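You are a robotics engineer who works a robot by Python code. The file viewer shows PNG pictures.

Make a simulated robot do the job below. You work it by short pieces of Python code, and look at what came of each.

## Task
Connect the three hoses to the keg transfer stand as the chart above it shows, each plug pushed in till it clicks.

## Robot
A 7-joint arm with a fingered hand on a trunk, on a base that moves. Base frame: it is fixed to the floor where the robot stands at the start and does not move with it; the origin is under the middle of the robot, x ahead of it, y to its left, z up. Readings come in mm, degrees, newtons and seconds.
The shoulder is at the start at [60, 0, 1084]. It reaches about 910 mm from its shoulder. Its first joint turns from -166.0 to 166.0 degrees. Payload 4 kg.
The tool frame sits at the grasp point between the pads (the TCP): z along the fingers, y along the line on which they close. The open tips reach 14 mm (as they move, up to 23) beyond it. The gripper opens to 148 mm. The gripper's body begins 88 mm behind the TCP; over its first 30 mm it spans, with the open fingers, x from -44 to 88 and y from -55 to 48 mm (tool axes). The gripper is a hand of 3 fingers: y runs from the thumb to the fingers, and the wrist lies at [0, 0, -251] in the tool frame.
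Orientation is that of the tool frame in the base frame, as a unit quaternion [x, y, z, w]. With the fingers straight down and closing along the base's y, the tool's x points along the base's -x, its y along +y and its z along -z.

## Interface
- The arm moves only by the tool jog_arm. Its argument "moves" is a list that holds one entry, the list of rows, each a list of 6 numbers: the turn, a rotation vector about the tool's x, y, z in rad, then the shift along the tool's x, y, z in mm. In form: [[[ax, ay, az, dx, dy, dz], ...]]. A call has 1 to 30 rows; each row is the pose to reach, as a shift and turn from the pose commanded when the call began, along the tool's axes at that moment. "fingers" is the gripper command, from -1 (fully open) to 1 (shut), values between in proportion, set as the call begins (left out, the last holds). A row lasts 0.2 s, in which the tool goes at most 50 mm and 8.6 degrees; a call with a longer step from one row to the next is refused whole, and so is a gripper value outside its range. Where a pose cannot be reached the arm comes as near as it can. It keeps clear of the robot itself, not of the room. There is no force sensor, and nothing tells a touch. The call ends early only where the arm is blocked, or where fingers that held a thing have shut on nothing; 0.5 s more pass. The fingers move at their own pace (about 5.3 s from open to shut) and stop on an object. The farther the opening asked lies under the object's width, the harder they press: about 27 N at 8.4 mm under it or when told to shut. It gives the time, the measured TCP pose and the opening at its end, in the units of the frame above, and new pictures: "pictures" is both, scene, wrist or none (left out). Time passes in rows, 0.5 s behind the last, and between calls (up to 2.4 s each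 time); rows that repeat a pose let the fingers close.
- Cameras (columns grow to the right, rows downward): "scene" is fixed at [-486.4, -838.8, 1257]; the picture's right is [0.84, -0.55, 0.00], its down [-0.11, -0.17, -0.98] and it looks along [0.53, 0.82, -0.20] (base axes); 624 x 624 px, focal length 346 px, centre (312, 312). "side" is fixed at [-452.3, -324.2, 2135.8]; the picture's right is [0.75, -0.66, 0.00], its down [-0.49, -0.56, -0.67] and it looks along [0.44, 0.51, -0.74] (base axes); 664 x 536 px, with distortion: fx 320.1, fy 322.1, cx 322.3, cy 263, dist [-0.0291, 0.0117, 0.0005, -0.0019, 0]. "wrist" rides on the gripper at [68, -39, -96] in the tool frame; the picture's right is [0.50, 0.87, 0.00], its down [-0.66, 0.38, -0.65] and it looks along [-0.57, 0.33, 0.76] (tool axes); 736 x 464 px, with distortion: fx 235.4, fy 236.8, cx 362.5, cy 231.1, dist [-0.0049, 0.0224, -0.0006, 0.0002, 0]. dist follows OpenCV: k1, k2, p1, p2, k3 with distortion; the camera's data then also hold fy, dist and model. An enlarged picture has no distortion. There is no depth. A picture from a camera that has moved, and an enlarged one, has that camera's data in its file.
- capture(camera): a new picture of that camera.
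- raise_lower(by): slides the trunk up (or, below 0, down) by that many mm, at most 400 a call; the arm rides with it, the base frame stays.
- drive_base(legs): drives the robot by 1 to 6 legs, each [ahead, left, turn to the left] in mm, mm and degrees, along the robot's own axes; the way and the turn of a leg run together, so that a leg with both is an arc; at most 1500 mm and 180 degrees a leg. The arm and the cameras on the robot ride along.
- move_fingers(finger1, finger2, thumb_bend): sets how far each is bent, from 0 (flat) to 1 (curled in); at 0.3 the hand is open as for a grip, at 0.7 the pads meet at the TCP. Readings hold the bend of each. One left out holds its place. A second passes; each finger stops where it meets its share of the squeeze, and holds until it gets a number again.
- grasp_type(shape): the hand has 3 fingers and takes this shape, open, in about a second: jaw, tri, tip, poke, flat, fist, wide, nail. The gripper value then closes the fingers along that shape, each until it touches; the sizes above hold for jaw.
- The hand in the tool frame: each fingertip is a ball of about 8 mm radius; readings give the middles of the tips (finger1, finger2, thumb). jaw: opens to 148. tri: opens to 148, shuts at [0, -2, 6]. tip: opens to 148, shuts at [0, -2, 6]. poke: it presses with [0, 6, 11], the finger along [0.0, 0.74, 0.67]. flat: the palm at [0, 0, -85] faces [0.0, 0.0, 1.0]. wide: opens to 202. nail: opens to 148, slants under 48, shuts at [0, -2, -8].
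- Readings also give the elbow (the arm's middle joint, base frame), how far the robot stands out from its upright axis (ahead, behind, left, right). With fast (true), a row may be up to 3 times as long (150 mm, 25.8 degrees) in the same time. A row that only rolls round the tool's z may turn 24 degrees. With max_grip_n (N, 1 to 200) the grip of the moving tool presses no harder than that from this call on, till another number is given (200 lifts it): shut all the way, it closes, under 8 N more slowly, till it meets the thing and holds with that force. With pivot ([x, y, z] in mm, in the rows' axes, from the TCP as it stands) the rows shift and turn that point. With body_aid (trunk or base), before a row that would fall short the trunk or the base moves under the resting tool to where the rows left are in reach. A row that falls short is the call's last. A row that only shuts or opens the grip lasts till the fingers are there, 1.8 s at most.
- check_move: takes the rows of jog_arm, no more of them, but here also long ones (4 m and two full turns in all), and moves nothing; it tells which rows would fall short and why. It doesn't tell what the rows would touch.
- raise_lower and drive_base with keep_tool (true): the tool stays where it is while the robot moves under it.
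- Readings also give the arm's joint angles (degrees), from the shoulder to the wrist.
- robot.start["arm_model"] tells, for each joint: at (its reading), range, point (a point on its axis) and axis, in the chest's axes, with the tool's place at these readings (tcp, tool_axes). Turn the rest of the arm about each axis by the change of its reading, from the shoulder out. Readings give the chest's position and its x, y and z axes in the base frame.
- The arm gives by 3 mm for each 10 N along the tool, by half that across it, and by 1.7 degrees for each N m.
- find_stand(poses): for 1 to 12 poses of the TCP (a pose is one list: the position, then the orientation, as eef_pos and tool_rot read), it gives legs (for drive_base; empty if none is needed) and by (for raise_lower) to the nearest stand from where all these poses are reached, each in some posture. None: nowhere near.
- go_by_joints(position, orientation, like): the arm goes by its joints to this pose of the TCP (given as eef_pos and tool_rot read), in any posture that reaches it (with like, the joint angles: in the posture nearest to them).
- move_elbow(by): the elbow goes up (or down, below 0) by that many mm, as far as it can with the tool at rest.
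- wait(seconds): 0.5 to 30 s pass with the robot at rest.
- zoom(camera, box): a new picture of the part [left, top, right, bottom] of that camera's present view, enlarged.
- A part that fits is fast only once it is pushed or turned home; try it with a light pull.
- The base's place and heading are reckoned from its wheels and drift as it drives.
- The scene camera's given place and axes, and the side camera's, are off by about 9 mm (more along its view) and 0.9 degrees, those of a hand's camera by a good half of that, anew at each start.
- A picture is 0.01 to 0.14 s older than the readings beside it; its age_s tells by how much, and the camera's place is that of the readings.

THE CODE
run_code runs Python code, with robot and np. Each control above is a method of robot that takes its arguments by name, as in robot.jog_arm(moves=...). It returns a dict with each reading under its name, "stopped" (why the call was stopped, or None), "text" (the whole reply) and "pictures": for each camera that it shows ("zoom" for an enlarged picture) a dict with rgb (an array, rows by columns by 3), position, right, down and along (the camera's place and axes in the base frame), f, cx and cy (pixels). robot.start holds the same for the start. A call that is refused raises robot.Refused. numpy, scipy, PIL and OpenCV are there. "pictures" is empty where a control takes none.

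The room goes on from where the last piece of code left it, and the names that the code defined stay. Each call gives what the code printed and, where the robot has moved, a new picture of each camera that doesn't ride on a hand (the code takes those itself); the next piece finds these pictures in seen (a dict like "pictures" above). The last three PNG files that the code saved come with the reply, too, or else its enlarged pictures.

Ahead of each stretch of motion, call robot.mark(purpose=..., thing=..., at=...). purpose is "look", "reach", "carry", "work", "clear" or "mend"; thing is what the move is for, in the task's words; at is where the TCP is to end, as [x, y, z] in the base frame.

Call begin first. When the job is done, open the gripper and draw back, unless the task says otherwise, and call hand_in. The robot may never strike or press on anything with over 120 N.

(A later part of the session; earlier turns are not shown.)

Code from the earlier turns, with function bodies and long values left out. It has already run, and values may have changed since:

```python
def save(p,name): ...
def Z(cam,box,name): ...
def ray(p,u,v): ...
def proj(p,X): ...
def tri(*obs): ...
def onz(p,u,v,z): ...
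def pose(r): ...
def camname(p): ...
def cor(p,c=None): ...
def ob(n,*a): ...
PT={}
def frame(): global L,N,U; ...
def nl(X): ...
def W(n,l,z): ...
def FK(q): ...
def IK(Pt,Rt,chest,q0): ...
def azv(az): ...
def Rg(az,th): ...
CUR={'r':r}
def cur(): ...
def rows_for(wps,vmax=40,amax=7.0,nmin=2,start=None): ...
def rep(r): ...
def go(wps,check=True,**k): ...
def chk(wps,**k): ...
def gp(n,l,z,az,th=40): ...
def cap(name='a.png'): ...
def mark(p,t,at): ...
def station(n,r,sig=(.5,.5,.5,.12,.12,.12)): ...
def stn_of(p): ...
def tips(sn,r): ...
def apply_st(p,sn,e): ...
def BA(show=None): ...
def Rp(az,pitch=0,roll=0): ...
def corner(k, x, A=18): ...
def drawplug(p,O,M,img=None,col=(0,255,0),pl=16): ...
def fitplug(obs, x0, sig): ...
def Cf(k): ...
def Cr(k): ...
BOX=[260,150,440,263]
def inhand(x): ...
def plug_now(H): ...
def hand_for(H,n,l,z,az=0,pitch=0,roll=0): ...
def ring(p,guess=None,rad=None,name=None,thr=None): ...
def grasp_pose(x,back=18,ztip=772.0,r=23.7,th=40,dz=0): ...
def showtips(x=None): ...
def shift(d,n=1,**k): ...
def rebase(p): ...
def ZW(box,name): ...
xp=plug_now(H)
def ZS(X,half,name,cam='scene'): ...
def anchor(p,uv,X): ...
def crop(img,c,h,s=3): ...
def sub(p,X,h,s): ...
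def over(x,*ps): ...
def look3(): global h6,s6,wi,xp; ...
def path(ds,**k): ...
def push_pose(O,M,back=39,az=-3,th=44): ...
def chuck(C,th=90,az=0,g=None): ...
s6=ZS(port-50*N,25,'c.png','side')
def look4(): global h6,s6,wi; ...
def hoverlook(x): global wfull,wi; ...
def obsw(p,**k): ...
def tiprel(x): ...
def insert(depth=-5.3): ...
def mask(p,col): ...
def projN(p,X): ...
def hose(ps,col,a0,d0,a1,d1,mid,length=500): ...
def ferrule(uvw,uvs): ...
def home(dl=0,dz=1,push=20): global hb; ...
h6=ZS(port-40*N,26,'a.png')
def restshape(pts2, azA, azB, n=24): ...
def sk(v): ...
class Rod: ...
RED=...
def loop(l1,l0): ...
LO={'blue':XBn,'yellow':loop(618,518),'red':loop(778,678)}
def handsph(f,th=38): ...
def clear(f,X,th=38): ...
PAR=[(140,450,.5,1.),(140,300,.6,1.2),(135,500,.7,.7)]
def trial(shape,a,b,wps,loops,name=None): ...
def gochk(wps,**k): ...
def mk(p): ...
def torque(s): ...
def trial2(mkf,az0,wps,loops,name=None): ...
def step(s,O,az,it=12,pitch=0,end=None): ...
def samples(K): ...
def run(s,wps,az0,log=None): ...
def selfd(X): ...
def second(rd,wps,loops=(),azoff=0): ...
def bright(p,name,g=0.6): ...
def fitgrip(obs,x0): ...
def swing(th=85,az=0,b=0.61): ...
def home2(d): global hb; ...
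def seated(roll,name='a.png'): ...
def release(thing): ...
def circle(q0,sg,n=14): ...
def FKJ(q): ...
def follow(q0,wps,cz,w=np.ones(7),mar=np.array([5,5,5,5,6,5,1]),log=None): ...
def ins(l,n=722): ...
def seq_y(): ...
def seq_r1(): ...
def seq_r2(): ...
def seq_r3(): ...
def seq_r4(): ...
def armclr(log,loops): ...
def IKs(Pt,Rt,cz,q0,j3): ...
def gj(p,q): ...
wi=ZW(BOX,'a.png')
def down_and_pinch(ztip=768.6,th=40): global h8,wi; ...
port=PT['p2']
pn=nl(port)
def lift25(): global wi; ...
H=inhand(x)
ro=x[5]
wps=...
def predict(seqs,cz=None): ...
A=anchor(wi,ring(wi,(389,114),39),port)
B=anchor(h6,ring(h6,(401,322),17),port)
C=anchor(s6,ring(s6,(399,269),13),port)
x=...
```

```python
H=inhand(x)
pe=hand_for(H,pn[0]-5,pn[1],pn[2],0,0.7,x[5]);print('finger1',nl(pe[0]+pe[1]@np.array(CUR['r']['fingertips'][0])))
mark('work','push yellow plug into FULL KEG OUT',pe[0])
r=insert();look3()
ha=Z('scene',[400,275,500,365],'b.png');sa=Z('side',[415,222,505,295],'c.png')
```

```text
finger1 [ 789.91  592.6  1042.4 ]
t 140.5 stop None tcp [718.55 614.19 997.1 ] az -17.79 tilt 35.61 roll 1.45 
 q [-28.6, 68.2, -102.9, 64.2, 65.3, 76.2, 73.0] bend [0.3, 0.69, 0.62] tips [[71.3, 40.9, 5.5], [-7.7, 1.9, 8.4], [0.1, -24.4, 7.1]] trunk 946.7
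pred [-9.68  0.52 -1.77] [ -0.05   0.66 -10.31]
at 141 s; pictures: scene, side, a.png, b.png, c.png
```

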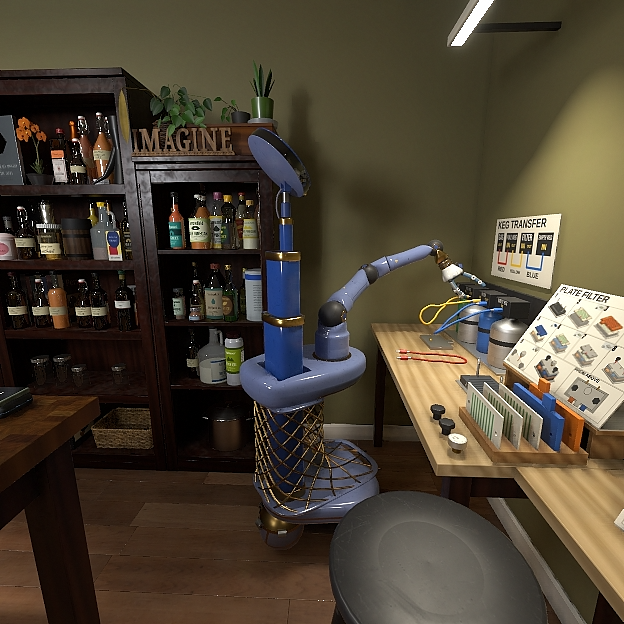

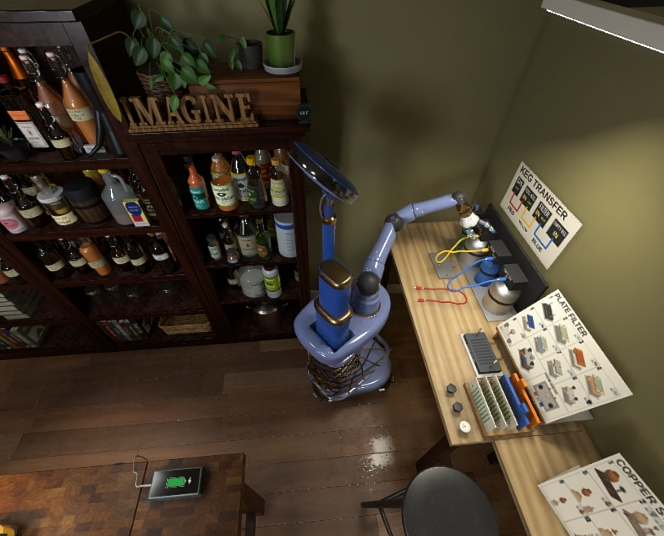

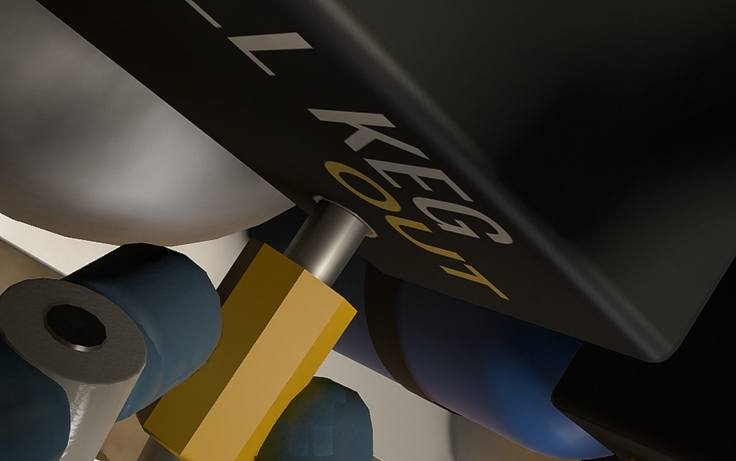

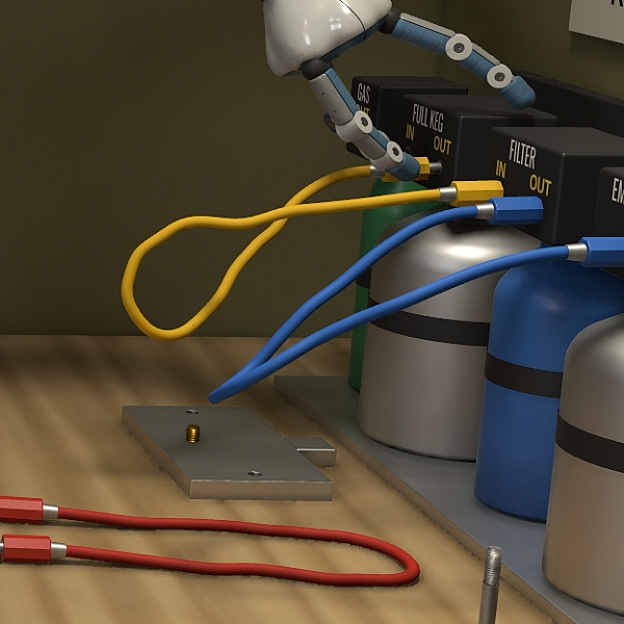

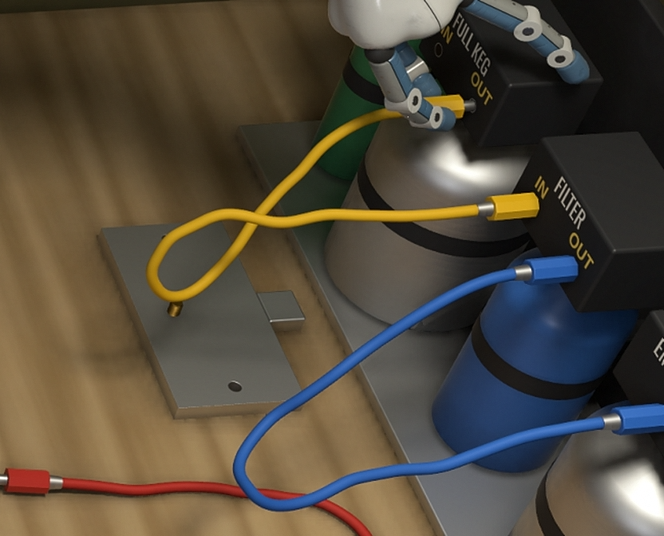

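```python
save(h6,'b.png');save(s6,'c.png')
A=anchor(wi,(344,217),port)
x2=fitplug(obsw(A,f2=(251,238),f1=(264,242),f0=(305,269),fm1=(346,298),fm2=(357,311),r0=(180,457),r1=(142,427)),np.r_[pn[0]-10,pn[1:],0,2,-10],[5,.4,.4,10,10,20]);print(x2[:3]-pn)
print(wi['dpos'])
```

```text
anchor wrist [-0.54 -1.38  0.69]
fit [735.   619.03 986.08  -1.8    2.72  -9.75] sd [0.12 0.19 0.3  0.7  1.15 1.19] res [-0.3   0.38  0.98  1.2   0.15 -0.28 -1.63  0.08  0.15  0.89  0.5  -1.65  0.98 -0.06]
[-9.93  0.69  0.04]
[-0.31 -0.26  0.06]
at 141 s; pictures: b.png, c.png
```

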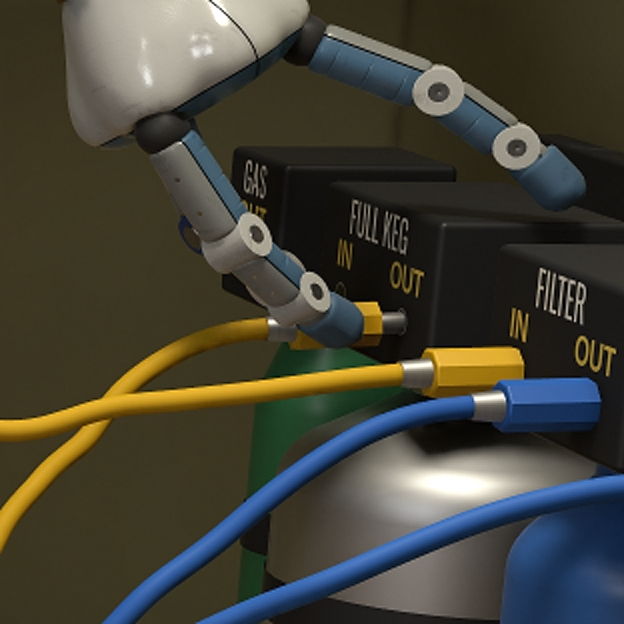

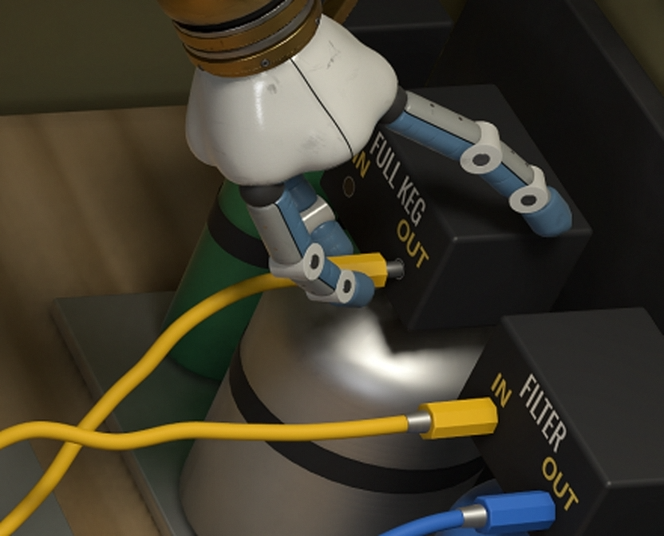

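```python
r=path([(0,-.8,1.6),(1.5,-.8,1.6),(3.3,-.8,1.6)]);look3()
XY=hose([ha,sa],'yellow',port-50*N,-N,PT['p3']-40*N,-N,[(650,615,965),(600,615,910),(555,615,870),(520,630,880),(520,620,925),(570,585,955),(640,545,975)],length=500)
save(wi,'a.png');save(h6,'c.png')
```

```text
t 141.5 stop None tcp [721.84 613.76 998.7 ] az -17.66 tilt 35.62 roll 1.49 
 q [-27.7, 68.0, -102.6, 62.9, 65.2, 76.5, 73.3] bend [0.3, 0.69, 0.62] tips [[71.3, 40.9, 5.5], [-7.7, 1.9, 8.4], [0.0, -25.1, 7.6]] trunk 946.7
pred [-6.39  0.11 -0.18] [  0.06   0.66 -10.35]
[[695, 618, 986], [675, 619, 979], [656, 617, 971], [640, 612, 959], [627, 605, 944], [614, 602, 928], [603, 604, 911], [596, 613, 893], [587, 623, 877], [571, 625, 865], [554, 617, 859], [540, 602, 864], [530, 587, 873], [520, 573, 886], [514, 564, 904], [516, 560, 924], [527, 559, 941], [544, 557, 953], [563, 551, 957], [583, 544, 958], [603, 540, 963], [623, 535, 969], [643, 529, 972], [664, 523, 976], [684, 520, 981], [705, 519, 986]]
at 141 s; pictures: scene, side, b.png, a.png, c.png
```

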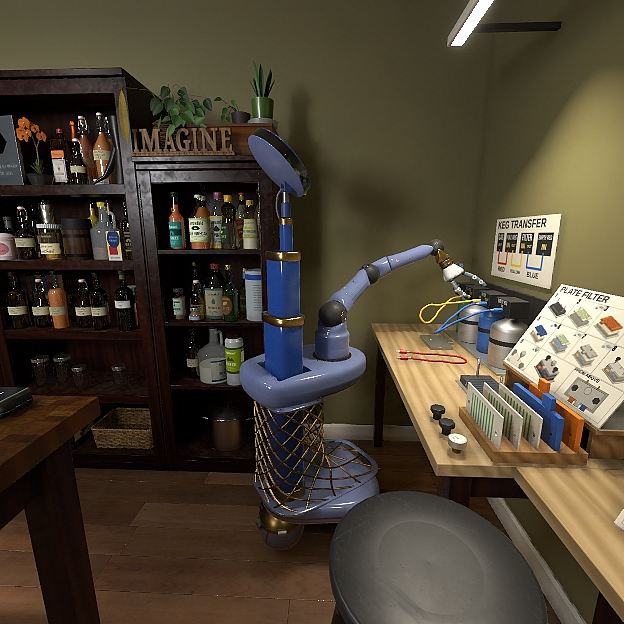

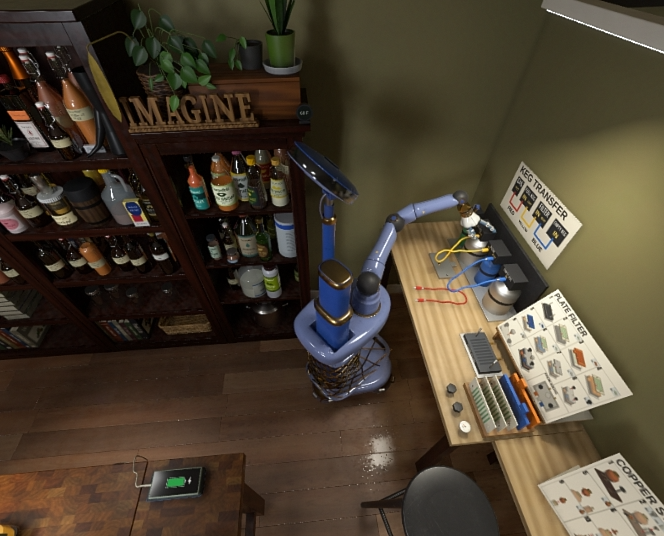

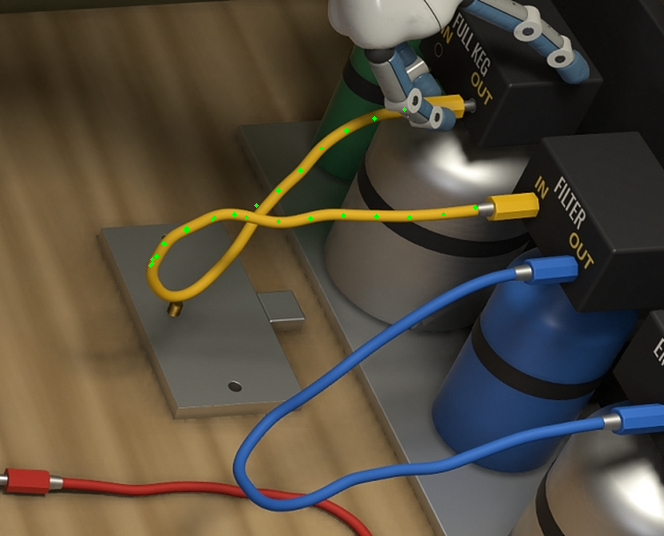

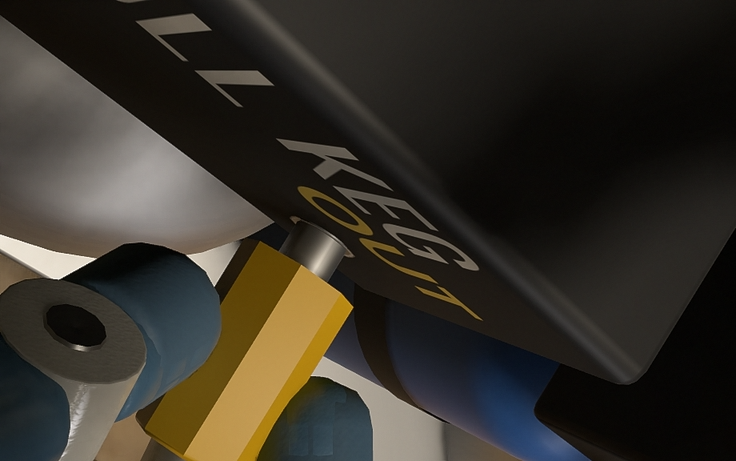

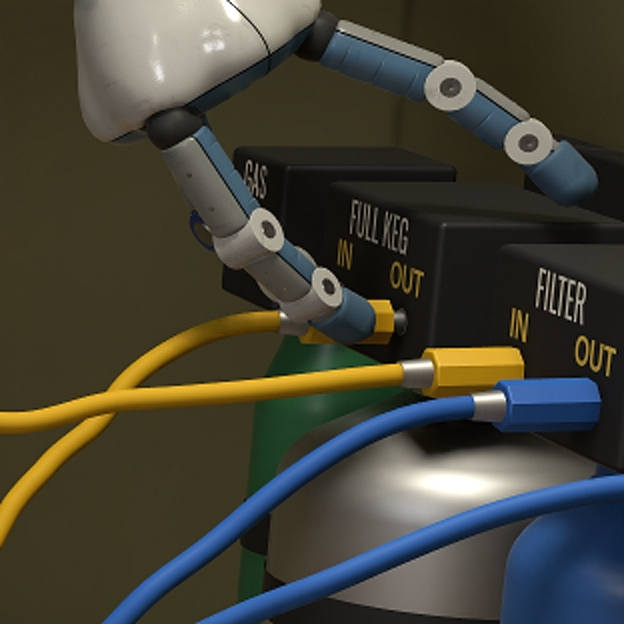

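```python
predict([[chuck(port-47*N,60,0),chuck(port-47*N,85,0)]])
mark('reach','rear of yellow plug in FULL KEG OUT',port-53*N)
swing(85,0,0.59)
```

```text
zmin 938 n 143..280 J6min 31 maxstep 5 err 0 [ -55.   93. -102.  118.  145.   32.    3.] [144. 728. 938.]
every row is in reach
fingertips at the last pose, as now bent (base frame): [[937.0, 77.0, 1067.0], [930.0, 76.0, 979.0], [944.0, 99.0, 972.0]]
t 142.7 stop None tcp [724.8  612.96 998.  ] az -17.79 tilt 35.61 roll 1.45 
 q [-27.5, 68.1, -102.6, 62.8, 65.3, 76.2, 73.5] bend [0.3, 0.59, 0.59] tips [[71.3, 40.9, 5.5], [-23.9, 14.2, 6.3], [-0.3, -29.7, 6.8]] trunk 946.7
t 146.1 stop None tcp [696.03 616.6  984.6 ] az 0.59 tilt 84.87 roll 0.04 
 q [-54.9, 92.5, -102.0, 118.0, 145.8, 31.8, 2.4] bend [0.59, 0.59, 0.59] tips [[24.3, 14.1, 5.3], [-25.0, 14.0, 6.3], [1.0, -27.6, 6.1]] trunk 946.5
elbow [145.61 731.66 939.  ]
at 146 s; pictures: scene, side, a.png, b.png, c.png
```

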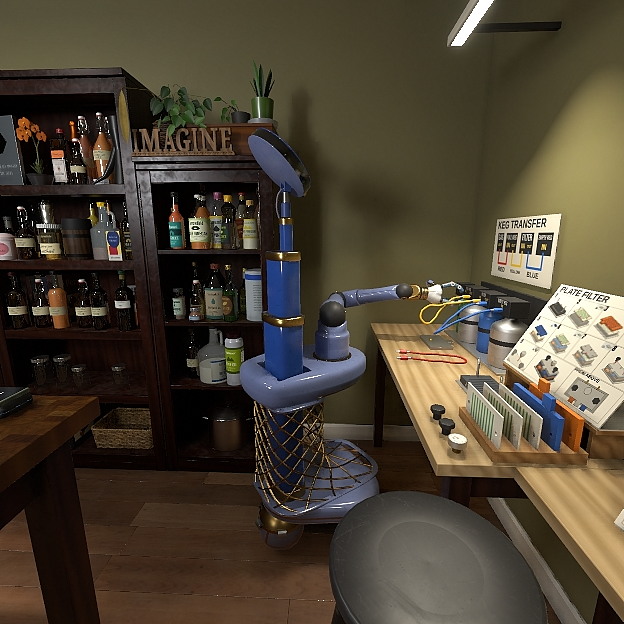

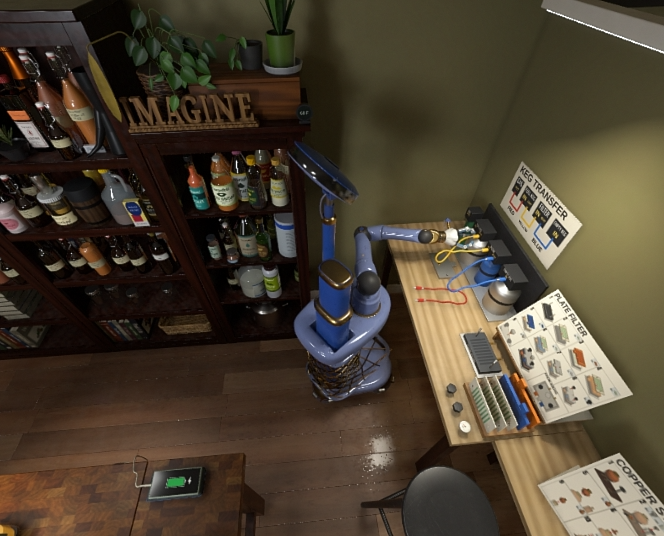

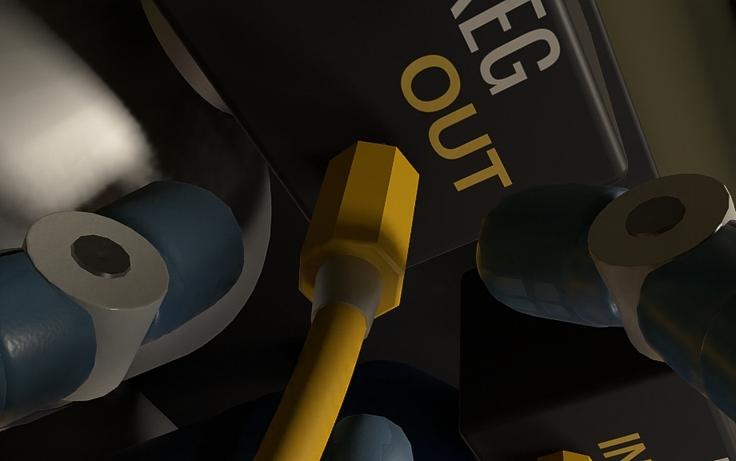

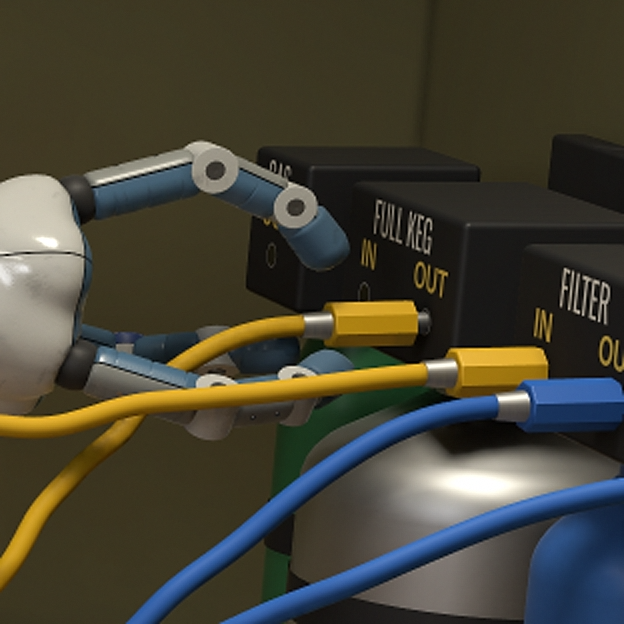

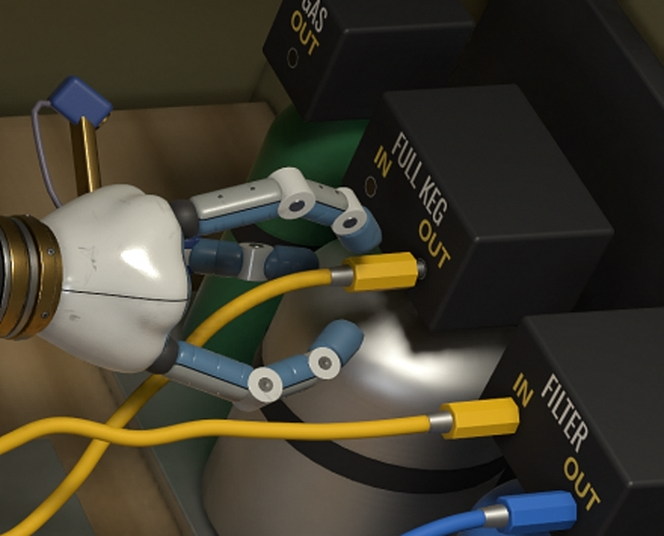

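```python
d=ferrule((340,317),(304,326))
if abs(d[1])<6 and abs(d[2])<5:
    mark('work','push yellow plug home in FULL KEG OUT',port-44*N);home2(d)
```

```text
ferrule from tip centre [-1.06  3.4  -0.48] [0.3, 0.3]
t 148.0 stop None tcp [691.68 620.48 985.5 ] az -0.35 tilt 84.87 roll -0.04 
 q [-55.8, 92.3, -102.0, 118.3, 145.2, 31.3, 2.6] bend [0.69, 0.67, 0.69] tips [[7.8, 4.0, 5.5], [-12.2, 5.6, 7.1], [0.1, -11.6, 7.4]] trunk 946.5
shift [-3.06  2.91  0.9 ] push 18.77850747191451 -0.4868789954941919 1.3770857936995013
t 149.7 stop None tcp [700.49 621.5  987.  ] az 1.06 tilt 84.71 roll 0.06 
 q [-53.9, 91.9, -101.8, 116.0, 145.1, 30.9, 2.8] bend [0.7, 0.67, 0.7] tips [[6.8, 4.5, 4.9], [-10.8, 8.9, 6.0], [0.2, -6.9, 6.4]] trunk 948.0
at 150 s; pictures: scene, side, a.png, b.png, c.png
```

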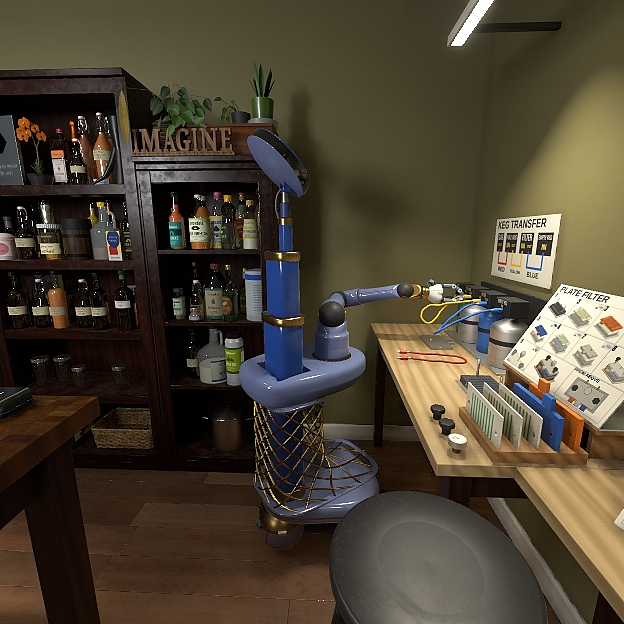

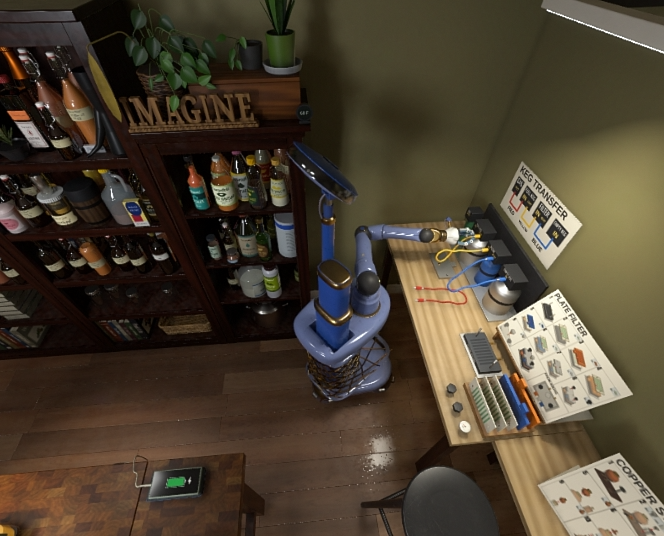

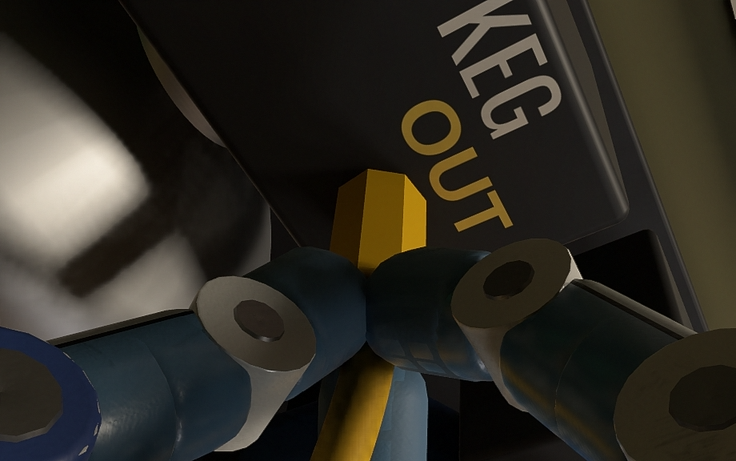

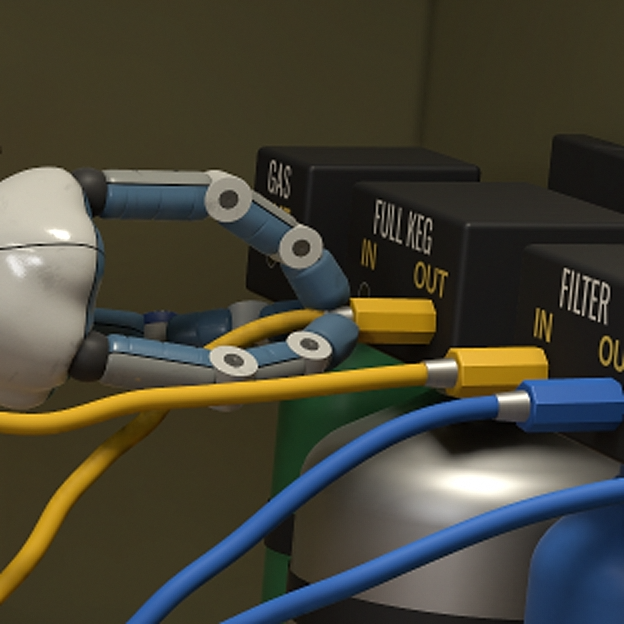

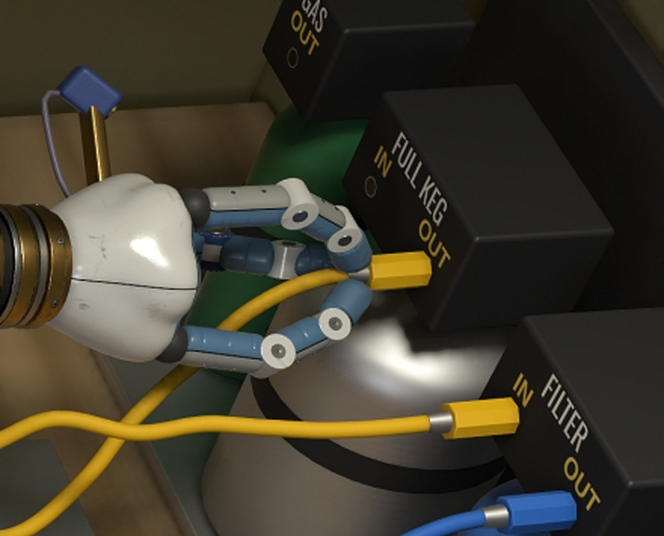

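```python
mark('work','light pull on yellow plug in FULL KEG OUT',port-48*N)
r=path([(-8,-.5,-.3),(-12.5,-.8,-.5),(-15,-.8,-.5)])
ha=Z('scene',[385,275,510,385],'t.png');sa=Z('side',[400,222,515,315],'t.png')
XB=hose([ha,sa],'blue',PT['p4']-40*N,-N,PT['p5']-40*N,-N,[(620,455,945),(545,440,890),(520,395,880),(550,345,905),(630,330,955)])
XY=hose([ha,sa],'yellow',port-40*N,-N,PT['p3']-40*N,-N,[(650,612,962),(605,590,915),(560,555,880),(522,555,885),(520,570,925),(570,555,955),(640,532,975)],length=500)
seated(-10,'c.png')
```

```text
t 150.8 stop None tcp [696.28 621.14 987.1 ] az 1.06 tilt 84.71 roll 0.06 
 q [-55.1, 92.1, -102.1, 117.5, 145.3, 31.5, 2.5] bend [0.7, 0.67, 0.7] tips [[7.0, 4.0, 5.3], [-10.6, 8.6, 6.9], [0.0, -7.4, 6.5]] trunk 947.5
[[705, 459, 986], [685, 457, 981], [667, 454, 974], [649, 450, 964], [633, 445, 953], [617, 441, 941], [602, 437, 928], [588, 433, 915], [574, 431, 900], [561, 428, 887], [546, 420, 876], [534, 407, 873], [525, 390, 876], [521, 372, 882], [522, 355, 890], [531, 342, 900], [545, 338, 912], [561, 339, 924], [578, 338, 934], [595, 333, 943], [612, 329, 953], [629, 327, 962], [647, 327, 971], [666, 327, 977], [685, 328, 983], [705, 329, 986]]
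[[705, 618, 986], [685, 616, 982], [668, 613, 974], [652, 610, 962], [637, 603, 949], [622, 596, 938], [608, 588, 926], [596, 581, 912], [585, 573, 898], [572, 565, 885], [557, 559, 876], [539, 555, 876], [523, 555, 886], [513, 557, 902], [514, 560, 921], [523, 562, 937], [538, 561, 950], [555, 557, 957], [574, 550, 957], [592, 545, 960], [611, 541, 967], [629, 535, 971], [648, 528, 974], [667, 523, 978], [686, 520, 982], [705, 519, 986]]
at 151 s; pictures: scene, side, b.png, t.png, c.png
```

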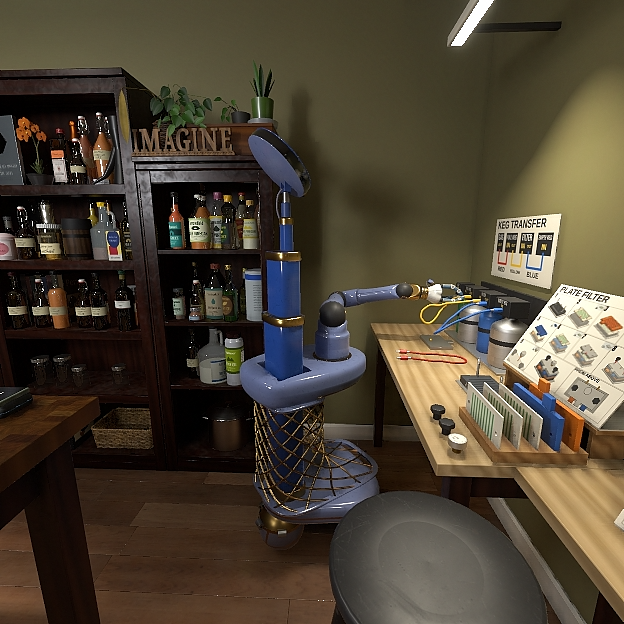

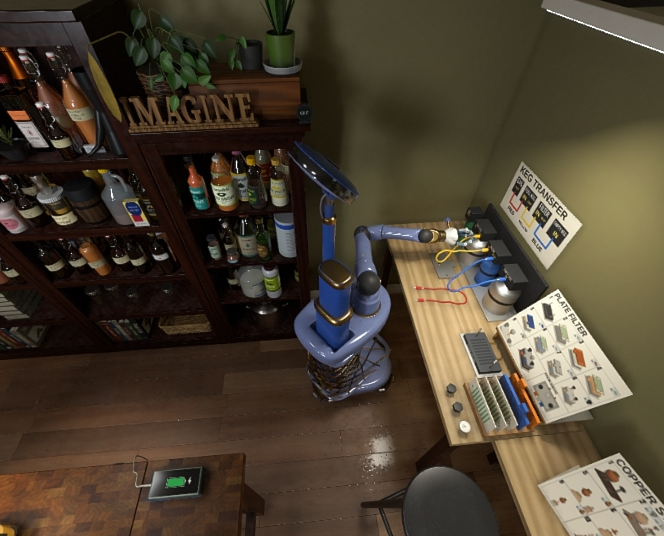

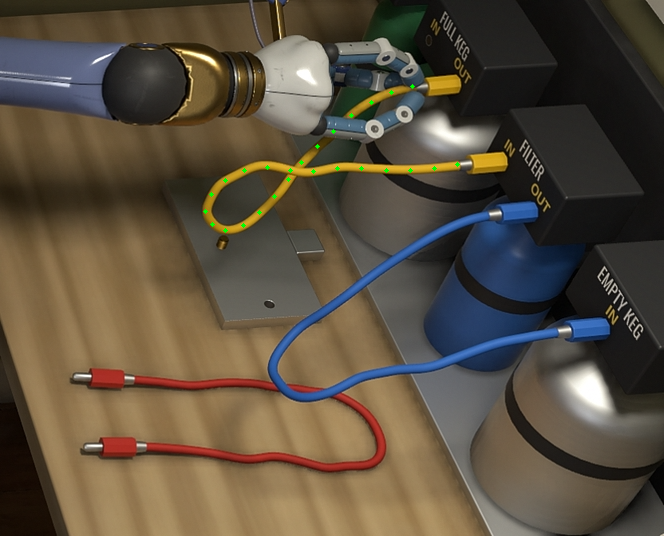

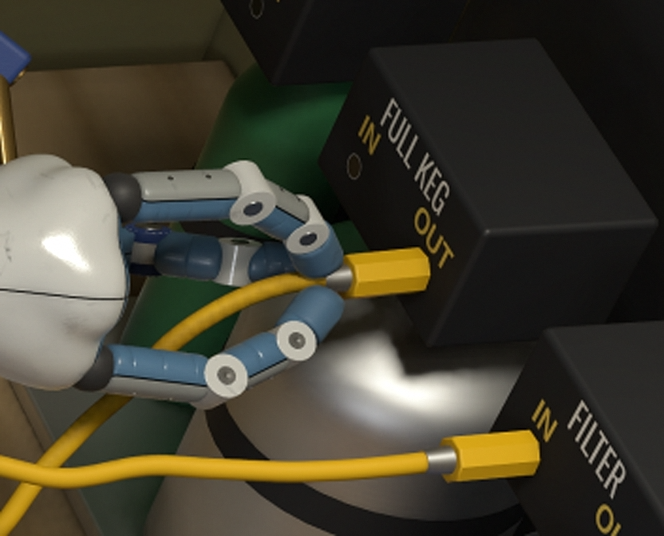

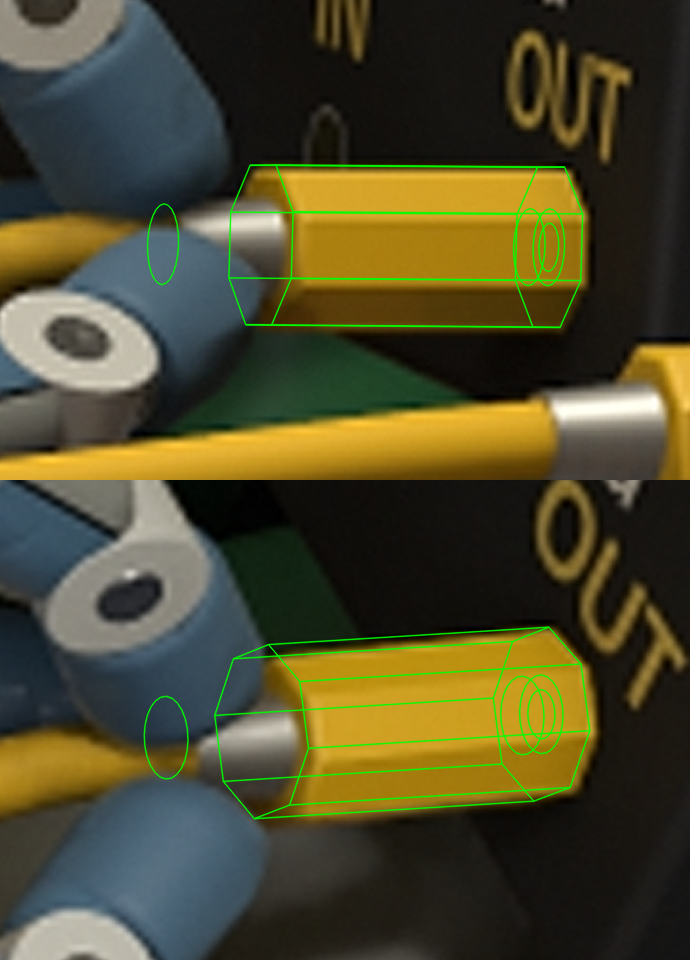

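```python
LO['blue']=np.array([nl(v) for v in XB]);LO['yellow']=np.array([nl(v) for v in XY])
s8=ZS(W(425,475,770),22,'b.png','side');h8=ZS(W(425,475,770),22,'c.png')
for th in(35,37,40): print('rB pick clr',th,{k:clear([408,477,769,170],LO[k],th) for k in('blue','yellow')})
mr=lambda p:Rod(RED[::-1],170,170,*p)
C0=[(405,480,795,170),(400,620,830,140),(440,760,900,85),(560,800,975,25),(660,778,988,0),(745,778,986,0)]
C0b=[(405,480,795,170),(400,640,830,140),(440,820,920,85),(570,880,1000,25),(660,790,992,0),(745,778,986,0)]
C1=[(405,480,795,170),(400,620,830,140),(440,730,900,85),(560,710,975,25),(660,678,988,0),(745,678,986,0)]
for C_ in(C0,C0b,C1): print(C_[3]);trial2(mr,170,C_,['blue','yellow'],'a.png')
```

```text
rB pick clr 35 {'blue': 15, 'yellow': 51}
rB pick clr 37 {'blue': 8, 'yellow': 50}
rB pick clr 40 {'blue': -5, 'yellow': 47}
(560, 800, 975, 25)
  free [ 407.  516.  764. -130.   -6.  -82.] hand clr {'blue': 77, 'yellow': 16} own 34 keg 147 hose-loop {'blue': 101, 'yellow': 67} zmax 765 tq [-9. 19. 15.]
  free [ 400.  530.  765. -132.   -5.  -79.] hand clr {'blue': 90, 'yellow': 26} own 34 keg 150 hose-loop {'blue': 101, 'yellow': 67} zmax 767 tq [-9. 19. 15.]
  free [ 420.  494.  763. -125.   -6.  -98.] hand clr {'blue': 57, 'yellow': 2} own 33 keg 146 hose-loop {'blue': 101, 'yellow': 68} zmax 764 tq [-7. 18. 15.]
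(570, 880, 1000, 25)
  free [ 393.  538.  764. -132.   -6.  -89.] hand clr {'blue': 101, 'yellow': 28} own 33 keg 157 hose-loop {'blue': 102, 'yellow': 73} zmax 765 tq [-9. 19. 14.]
  free [ 384.  557.  765. -135.   -6.  -88.] hand clr {'blue': 118, 'yellow': 29} own 34 keg 159 hose-loop {'blue': 101, 'yellow': 73} zmax 767 tq [-9. 19. 13.]
  free [ 403.  510.  764. -131.   -6.  -87.] hand clr {'blue': 73, 'yellow': 13} own 34 keg 149 hose-loop {'blue': 102, 'yellow': 73} zmax 764 tq [-8. 18. 13.]
(560, 710, 975, 25)
  free [ 404.  419.  764. -131.   -6.  -82.] hand clr {'blue': 16, 'yellow': -18} own 34 keg 148 hose-loop {'blue': 101, 'yellow': 40} zmax 765 tq [-9. 19. 15.]
  free [ 400.  430.  765. -132.   -5.  -79.] hand clr {'blue': 24, 'yellow': -18} own 34 keg 150 hose-loop {'blue': 101, 'yellow': 38} zmax 767 tq [-9. 19. 15.]
  free [ 408.  405.  764. -130.   -6.  -85.] hand clr {'blue': 8, 'yellow': -13} own 34 keg 146 hose-loop {'blue': 101, 'yellow': 40} zmax 764 tq [-8. 18. 13.]
at 151 s; pictures: b.png, c.png, a.png
```

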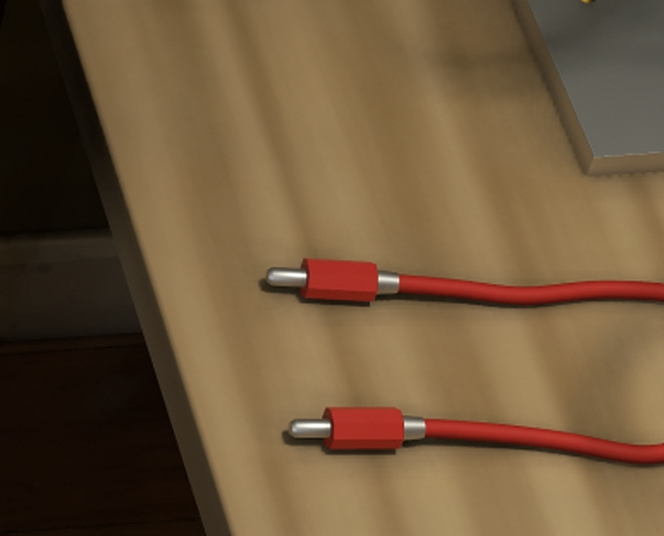

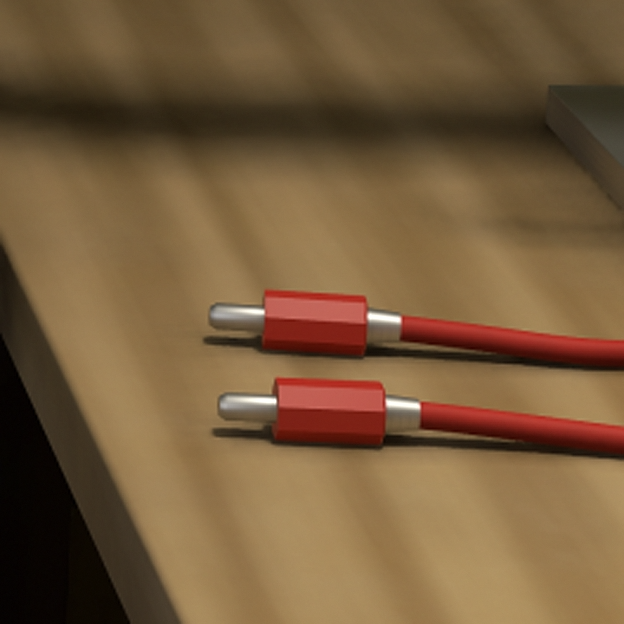

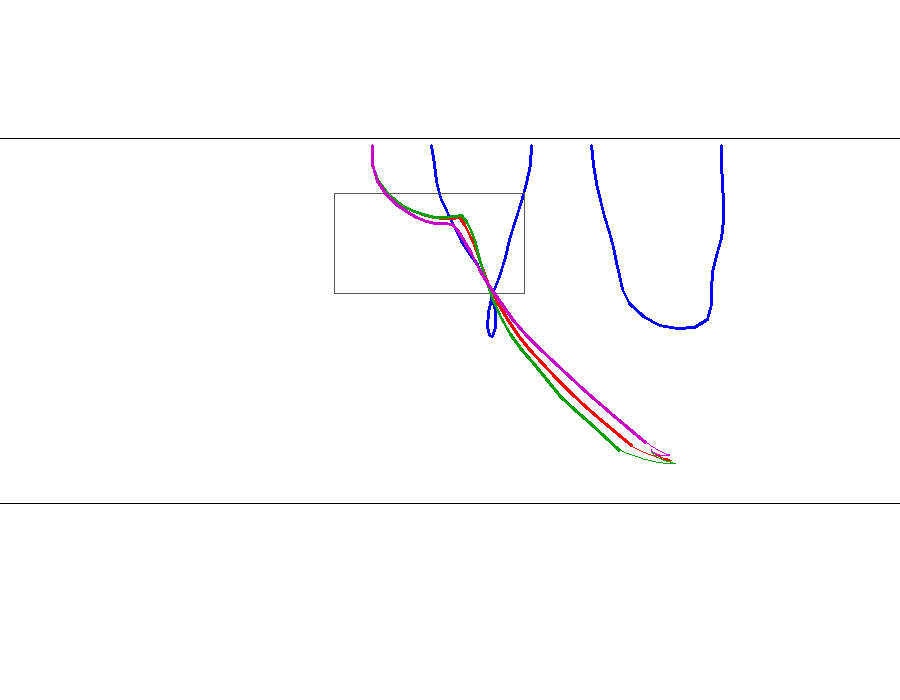

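```python
x=fitplug(obsw(s8,T=(269,277),FE=(399,283))+obsw(h8,T=(212,316),FE=(401,327)),[410,478,769,170,0,0],[20,20,.5,20,.5,1])
Ca=[(410,478,795,172),(410,478,905,172),(425,610,935,125),(470,750,965,65),(580,790,990,15),(660,778,989,0),(745,778,986,0)]
for C_ in(C0,Ca):
    print('hand clr',{k:min(clear(np.r_[v[:3],v[3]-12],LO[k]) for v in samples(C_)) for k in('blue','yellow')})
    for p in PAR:
        log=[];rd=mr(p).run(C_,170,log);f=rd.free()
        print('  free',f,'nmin',round(min(Y[:,0].min() for Y in log)),'clr',clear(f,LO['yellow']),'hose-loop',[round(min(np.linalg.norm(Y[:,None]-LO[k][None],axis=2).min() for Y in log)) for k in('blue','yellow')],'tq',np.abs(rd.tq).max(0).round(0))
        if C_ is Ca: second(rd,[(410,580,900,185),(450,660,990,95),(590,680,1000,14),(668,678,989,0),(745,678,986,0)],['yellow'],360)
def sim(q,steps):
    for w_,cz in steps:
        log=[];q,e,err=follow(q,w_,cz,log=log)
        print(f"  zmin {min(l[1][2] for l in log):.0f} n {min(l[1][0] for l in log):.0f}..{max(l[1][0] for l in log):.0f} J4min {min(l[0][3] for l in log):.0f} J6min {min(l[0][5] for l in log):.0f} maxstep {np.abs(np.diff([l[0] for l in log],axis=0)).max():.0f} err {err:.0f}",q.round(0),e.round(0))
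def hp(v,th=38): return gp(v[0]-18*np.cos(np.radians(v[3])),v[1]-18*np.sin(np.radians(v[3])),v[2],v[3]-14,th)
for up_,c3 in[(130,1077),(130,947)]:
    print(up_,c3)
    sim(np.array(CUR['r']['joint angles']),[(seq_r1(),947),([hp(v) for v in Ca[2:-1]]+[hp((740,778,986,-3),33)],947+up_),([chuck(PT['p0']-47*N,60),chuck(PT['p0']-47*N,85)],947+up_),(seq_r3()[:3],947+up_),(seq_r3()[3:],c3),([hp(v) for v in[(410,520,800,240),(410,580,900,185),(450,660,990,95),(590,680,1000,14),(668,678,989,0),(740,678,986,-3)]],c3),([chuck(PT['p1']-47*N,60),chuck(PT['p1']-47*N,85,-3)],c3)])
```

```text
fit [410.13 474.67 768.92 171.12  -0.18   0.  ] sd [0.32 0.71 0.36 1.18 0.44 1.  ] res [ 1.54 -0.09 -1.44  0.42  1.15 -0.38 -1.19 -0.02]
hand clr {'blue': 19, 'yellow': 12}
  free [ 407.  516.  764. -130.   -6.  -82.] nmin 392 clr 16 hose-loop [101, 67] tq [10. 21. 18.]
  free [ 400.  530.  765. -132.   -5.  -79.] nmin 386 clr 26 hose-loop [101, 67] tq [11. 21. 18.]
  free [ 420.  494.  763. -125.   -6.  -98.] nmin 395 clr 2 hose-loop [101, 68] tq [ 8. 19. 17.]
hand clr {'blue': 15, 'yellow': 23}
  free [ 399.  524.  764. -132.   -6.  -82.] nmin 386 clr 23 hose-loop [50, 4] tq [10. 21. 18.]
    2nd: self 43 hand 40 tq [18. 31. 29.] loops [[13, 10]] [[647, 767, 977], [594, 739, 965], [540, 723, 941], [528, 739, 890], [581, 740, 882], [612, 716, 928], [654, 693, 965]]
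  free [ 394.  538.  765. -134.   -5.  -78.] nmin 377 clr 29 hose-loop [50, 3] tq [10. 21. 18.]
    2nd: self 37 hand 40 tq [20. 33. 34.] loops [[15, 9]] [[647, 765, 976], [596, 735, 964], [542, 717, 942], [527, 737, 893], [579, 744, 886], [611, 718, 930], [654, 694, 965]]
  free [ 419.  494.  764. -127.   -6.  -87.] nmin 394 clr -1 hose-loop [49, 5] tq [ 9. 20. 16.]
    2nd: self 40 hand 39 tq [12. 25. 28.] loops [[-5, 16]] [[646, 771, 975], [591, 750, 959], [540, 739, 928], [537, 741, 873], [589, 731, 869], [616, 711, 920], [655, 691, 961]]
130 1077
  zmin 953 n 110..318 J4min 105 J6min 27 maxstep 7 err 0 [ -11.   48.  -55.  106.   37.   88. -137.] [ 318.  567. 1157.]
  zmin 1149 n 65..322 J4min 33 J6min 31 maxstep 6 err 0 [-22.  77. -87.  33.  59.  74. 103.] [ 322.  651. 1149.]
  zmin 1001 n 122..312 J4min 37 J6min 8 maxstep 6 err 0 [-59. 103. -92.  92.  77.   9.  87.] [ 122.  721. 1001.]
  zmin 1014 n 108..411 J4min 93 J6min -14 maxstep 10 err 0 [ 62.  65.  78. 100. -29.  67. -24.] [ 411.  287. 1213.]
  zmin 1109 n 411..453 J4min 93 J6min 68 maxstep 2 err 0 [ 48.  82.  66.  99. -65.  98. -88.] [ 453.  354. 1109.]
  zmin 1111 n 178..453 J4min 71 J6min 7 maxstep 11 err 0 [  2.  44.   2.  71. -43.  49. 137.] [ 330.  538. 1296.]
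  zmin 1023 n 119..327 J4min 73 J6min -13 maxstep 23 err 0 [-60.  99. -86. 108. -11. -10. 171.] [ 119.  725. 1023.]
130 947
  zmin 953 n 110..318 J4min 105 J6min 27 maxstep 7 err 0 [ -11.   48.  -55.  106.   37.   88. -137.] [ 318.  567. 1157.]
  zmin 1149 n 65..322 J4min 33 J6min 31 maxstep 6 err 0 [-22.  77. -87.  33.  59.  74. 103.] [ 322.  651. 1149.]
  zmin 1001 n 122..312 J4min 37 J6min 8 maxstep 6 err 0 [-59. 103. -92.  92.  77.   9.  87.] [ 122.  721. 1001.]
  zmin 1014 n 108..411 J4min 93 J6min -14 maxstep 10 err 0 [ 62.  65.  78. 100. -29.  67. -24.] [ 411.  287. 1213.]
  zmin 1055 n 411..435 J4min 90 J6min 68 maxstep 2 err 0 [ 52.  70.  77. 102. -53. 107. -88.] [ 435.  340. 1055.]
  zmin 1057 n 134..434 J4min 66 J6min 32 maxstep 5 err 21 [157. -39. 141.  66. -10.  52. 114.] [ 258.  580. 1191.]
  zmin 1029 n 119..254 J4min 68 J6min -8 maxstep 4 err 0 [120. -76.  91. 108. -13.  -8. 150.] [ 119.  719. 1029.]
at 151 s; pictures: none, as the robot has not moved
```

```python
TH=38.5
release('yellow plug in FULL KEG OUT')
hov=grasp_pose(x,ztip=768.8,r=22.5,dz=17,th=TH)
wps=[chuck(W(675,622,1030),72),gp(560,610,1030,40,48),gp(440,530,930,125,38),gp(426,474,835,168,TH),hov]
predict([wps])
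mark('reach','red hose plug',grasp_pose(x,ztip=768.8,r=22.5,th=TH)[0])
print(len(rows_for(wps,vmax=42,amax=8.6)))
r=gochk(wps,vmax=42,amax=8.6)
wi=ZW(BOX,'a.png');bright(wi,'a.png',.75);h8=ZS(W(480,470,840),45,'b.png')
```

```text
t 152.1 stop None tcp [695.71 619.22 986.3 ] az -1.07 tilt 84.82 roll -0.11 
 q [-55.1, 92.1, -102.1, 117.7, 145.2, 31.4, 2.5] bend [0.36, 0.62, 0.62] tips [[60.9, 35.3, 9.1], [-20.2, 11.2, 6.5], [-0.4, -23.1, 6.0]] trunk 947.5
zmin 954 n 99..322 J6min 27 maxstep 7 err 0 [  -8.   46.  -52.  104.   33.   91. -135.] [ 322.  551. 1165.]
27
27 every row is in reach
fingertips at the last pose, as now bent (base frame): [[579.0, 172.0, 834.0], [640.0, 138.0, 786.0], [612.0, 111.0, 786.0]]
27 rows
t 158.1 stop None tcp [424.69 473.72 798.5 ] az 171.06 tilt 38.37 roll 0.02 
 q [-9.0, 46.0, -52.3, 103.6, 33.6, 90.5, -134.7] bend [0.3, 0.62, 0.61] tips [[70.9, 41.2, 6.7], [-20.2, 11.2, 6.5], [-0.4, -23.1, 6.0]] trunk 947.9
elbow [ 319.86  552.62 1164.3 ]
at 158 s; pictures: scene, side, a.png, b.png
```

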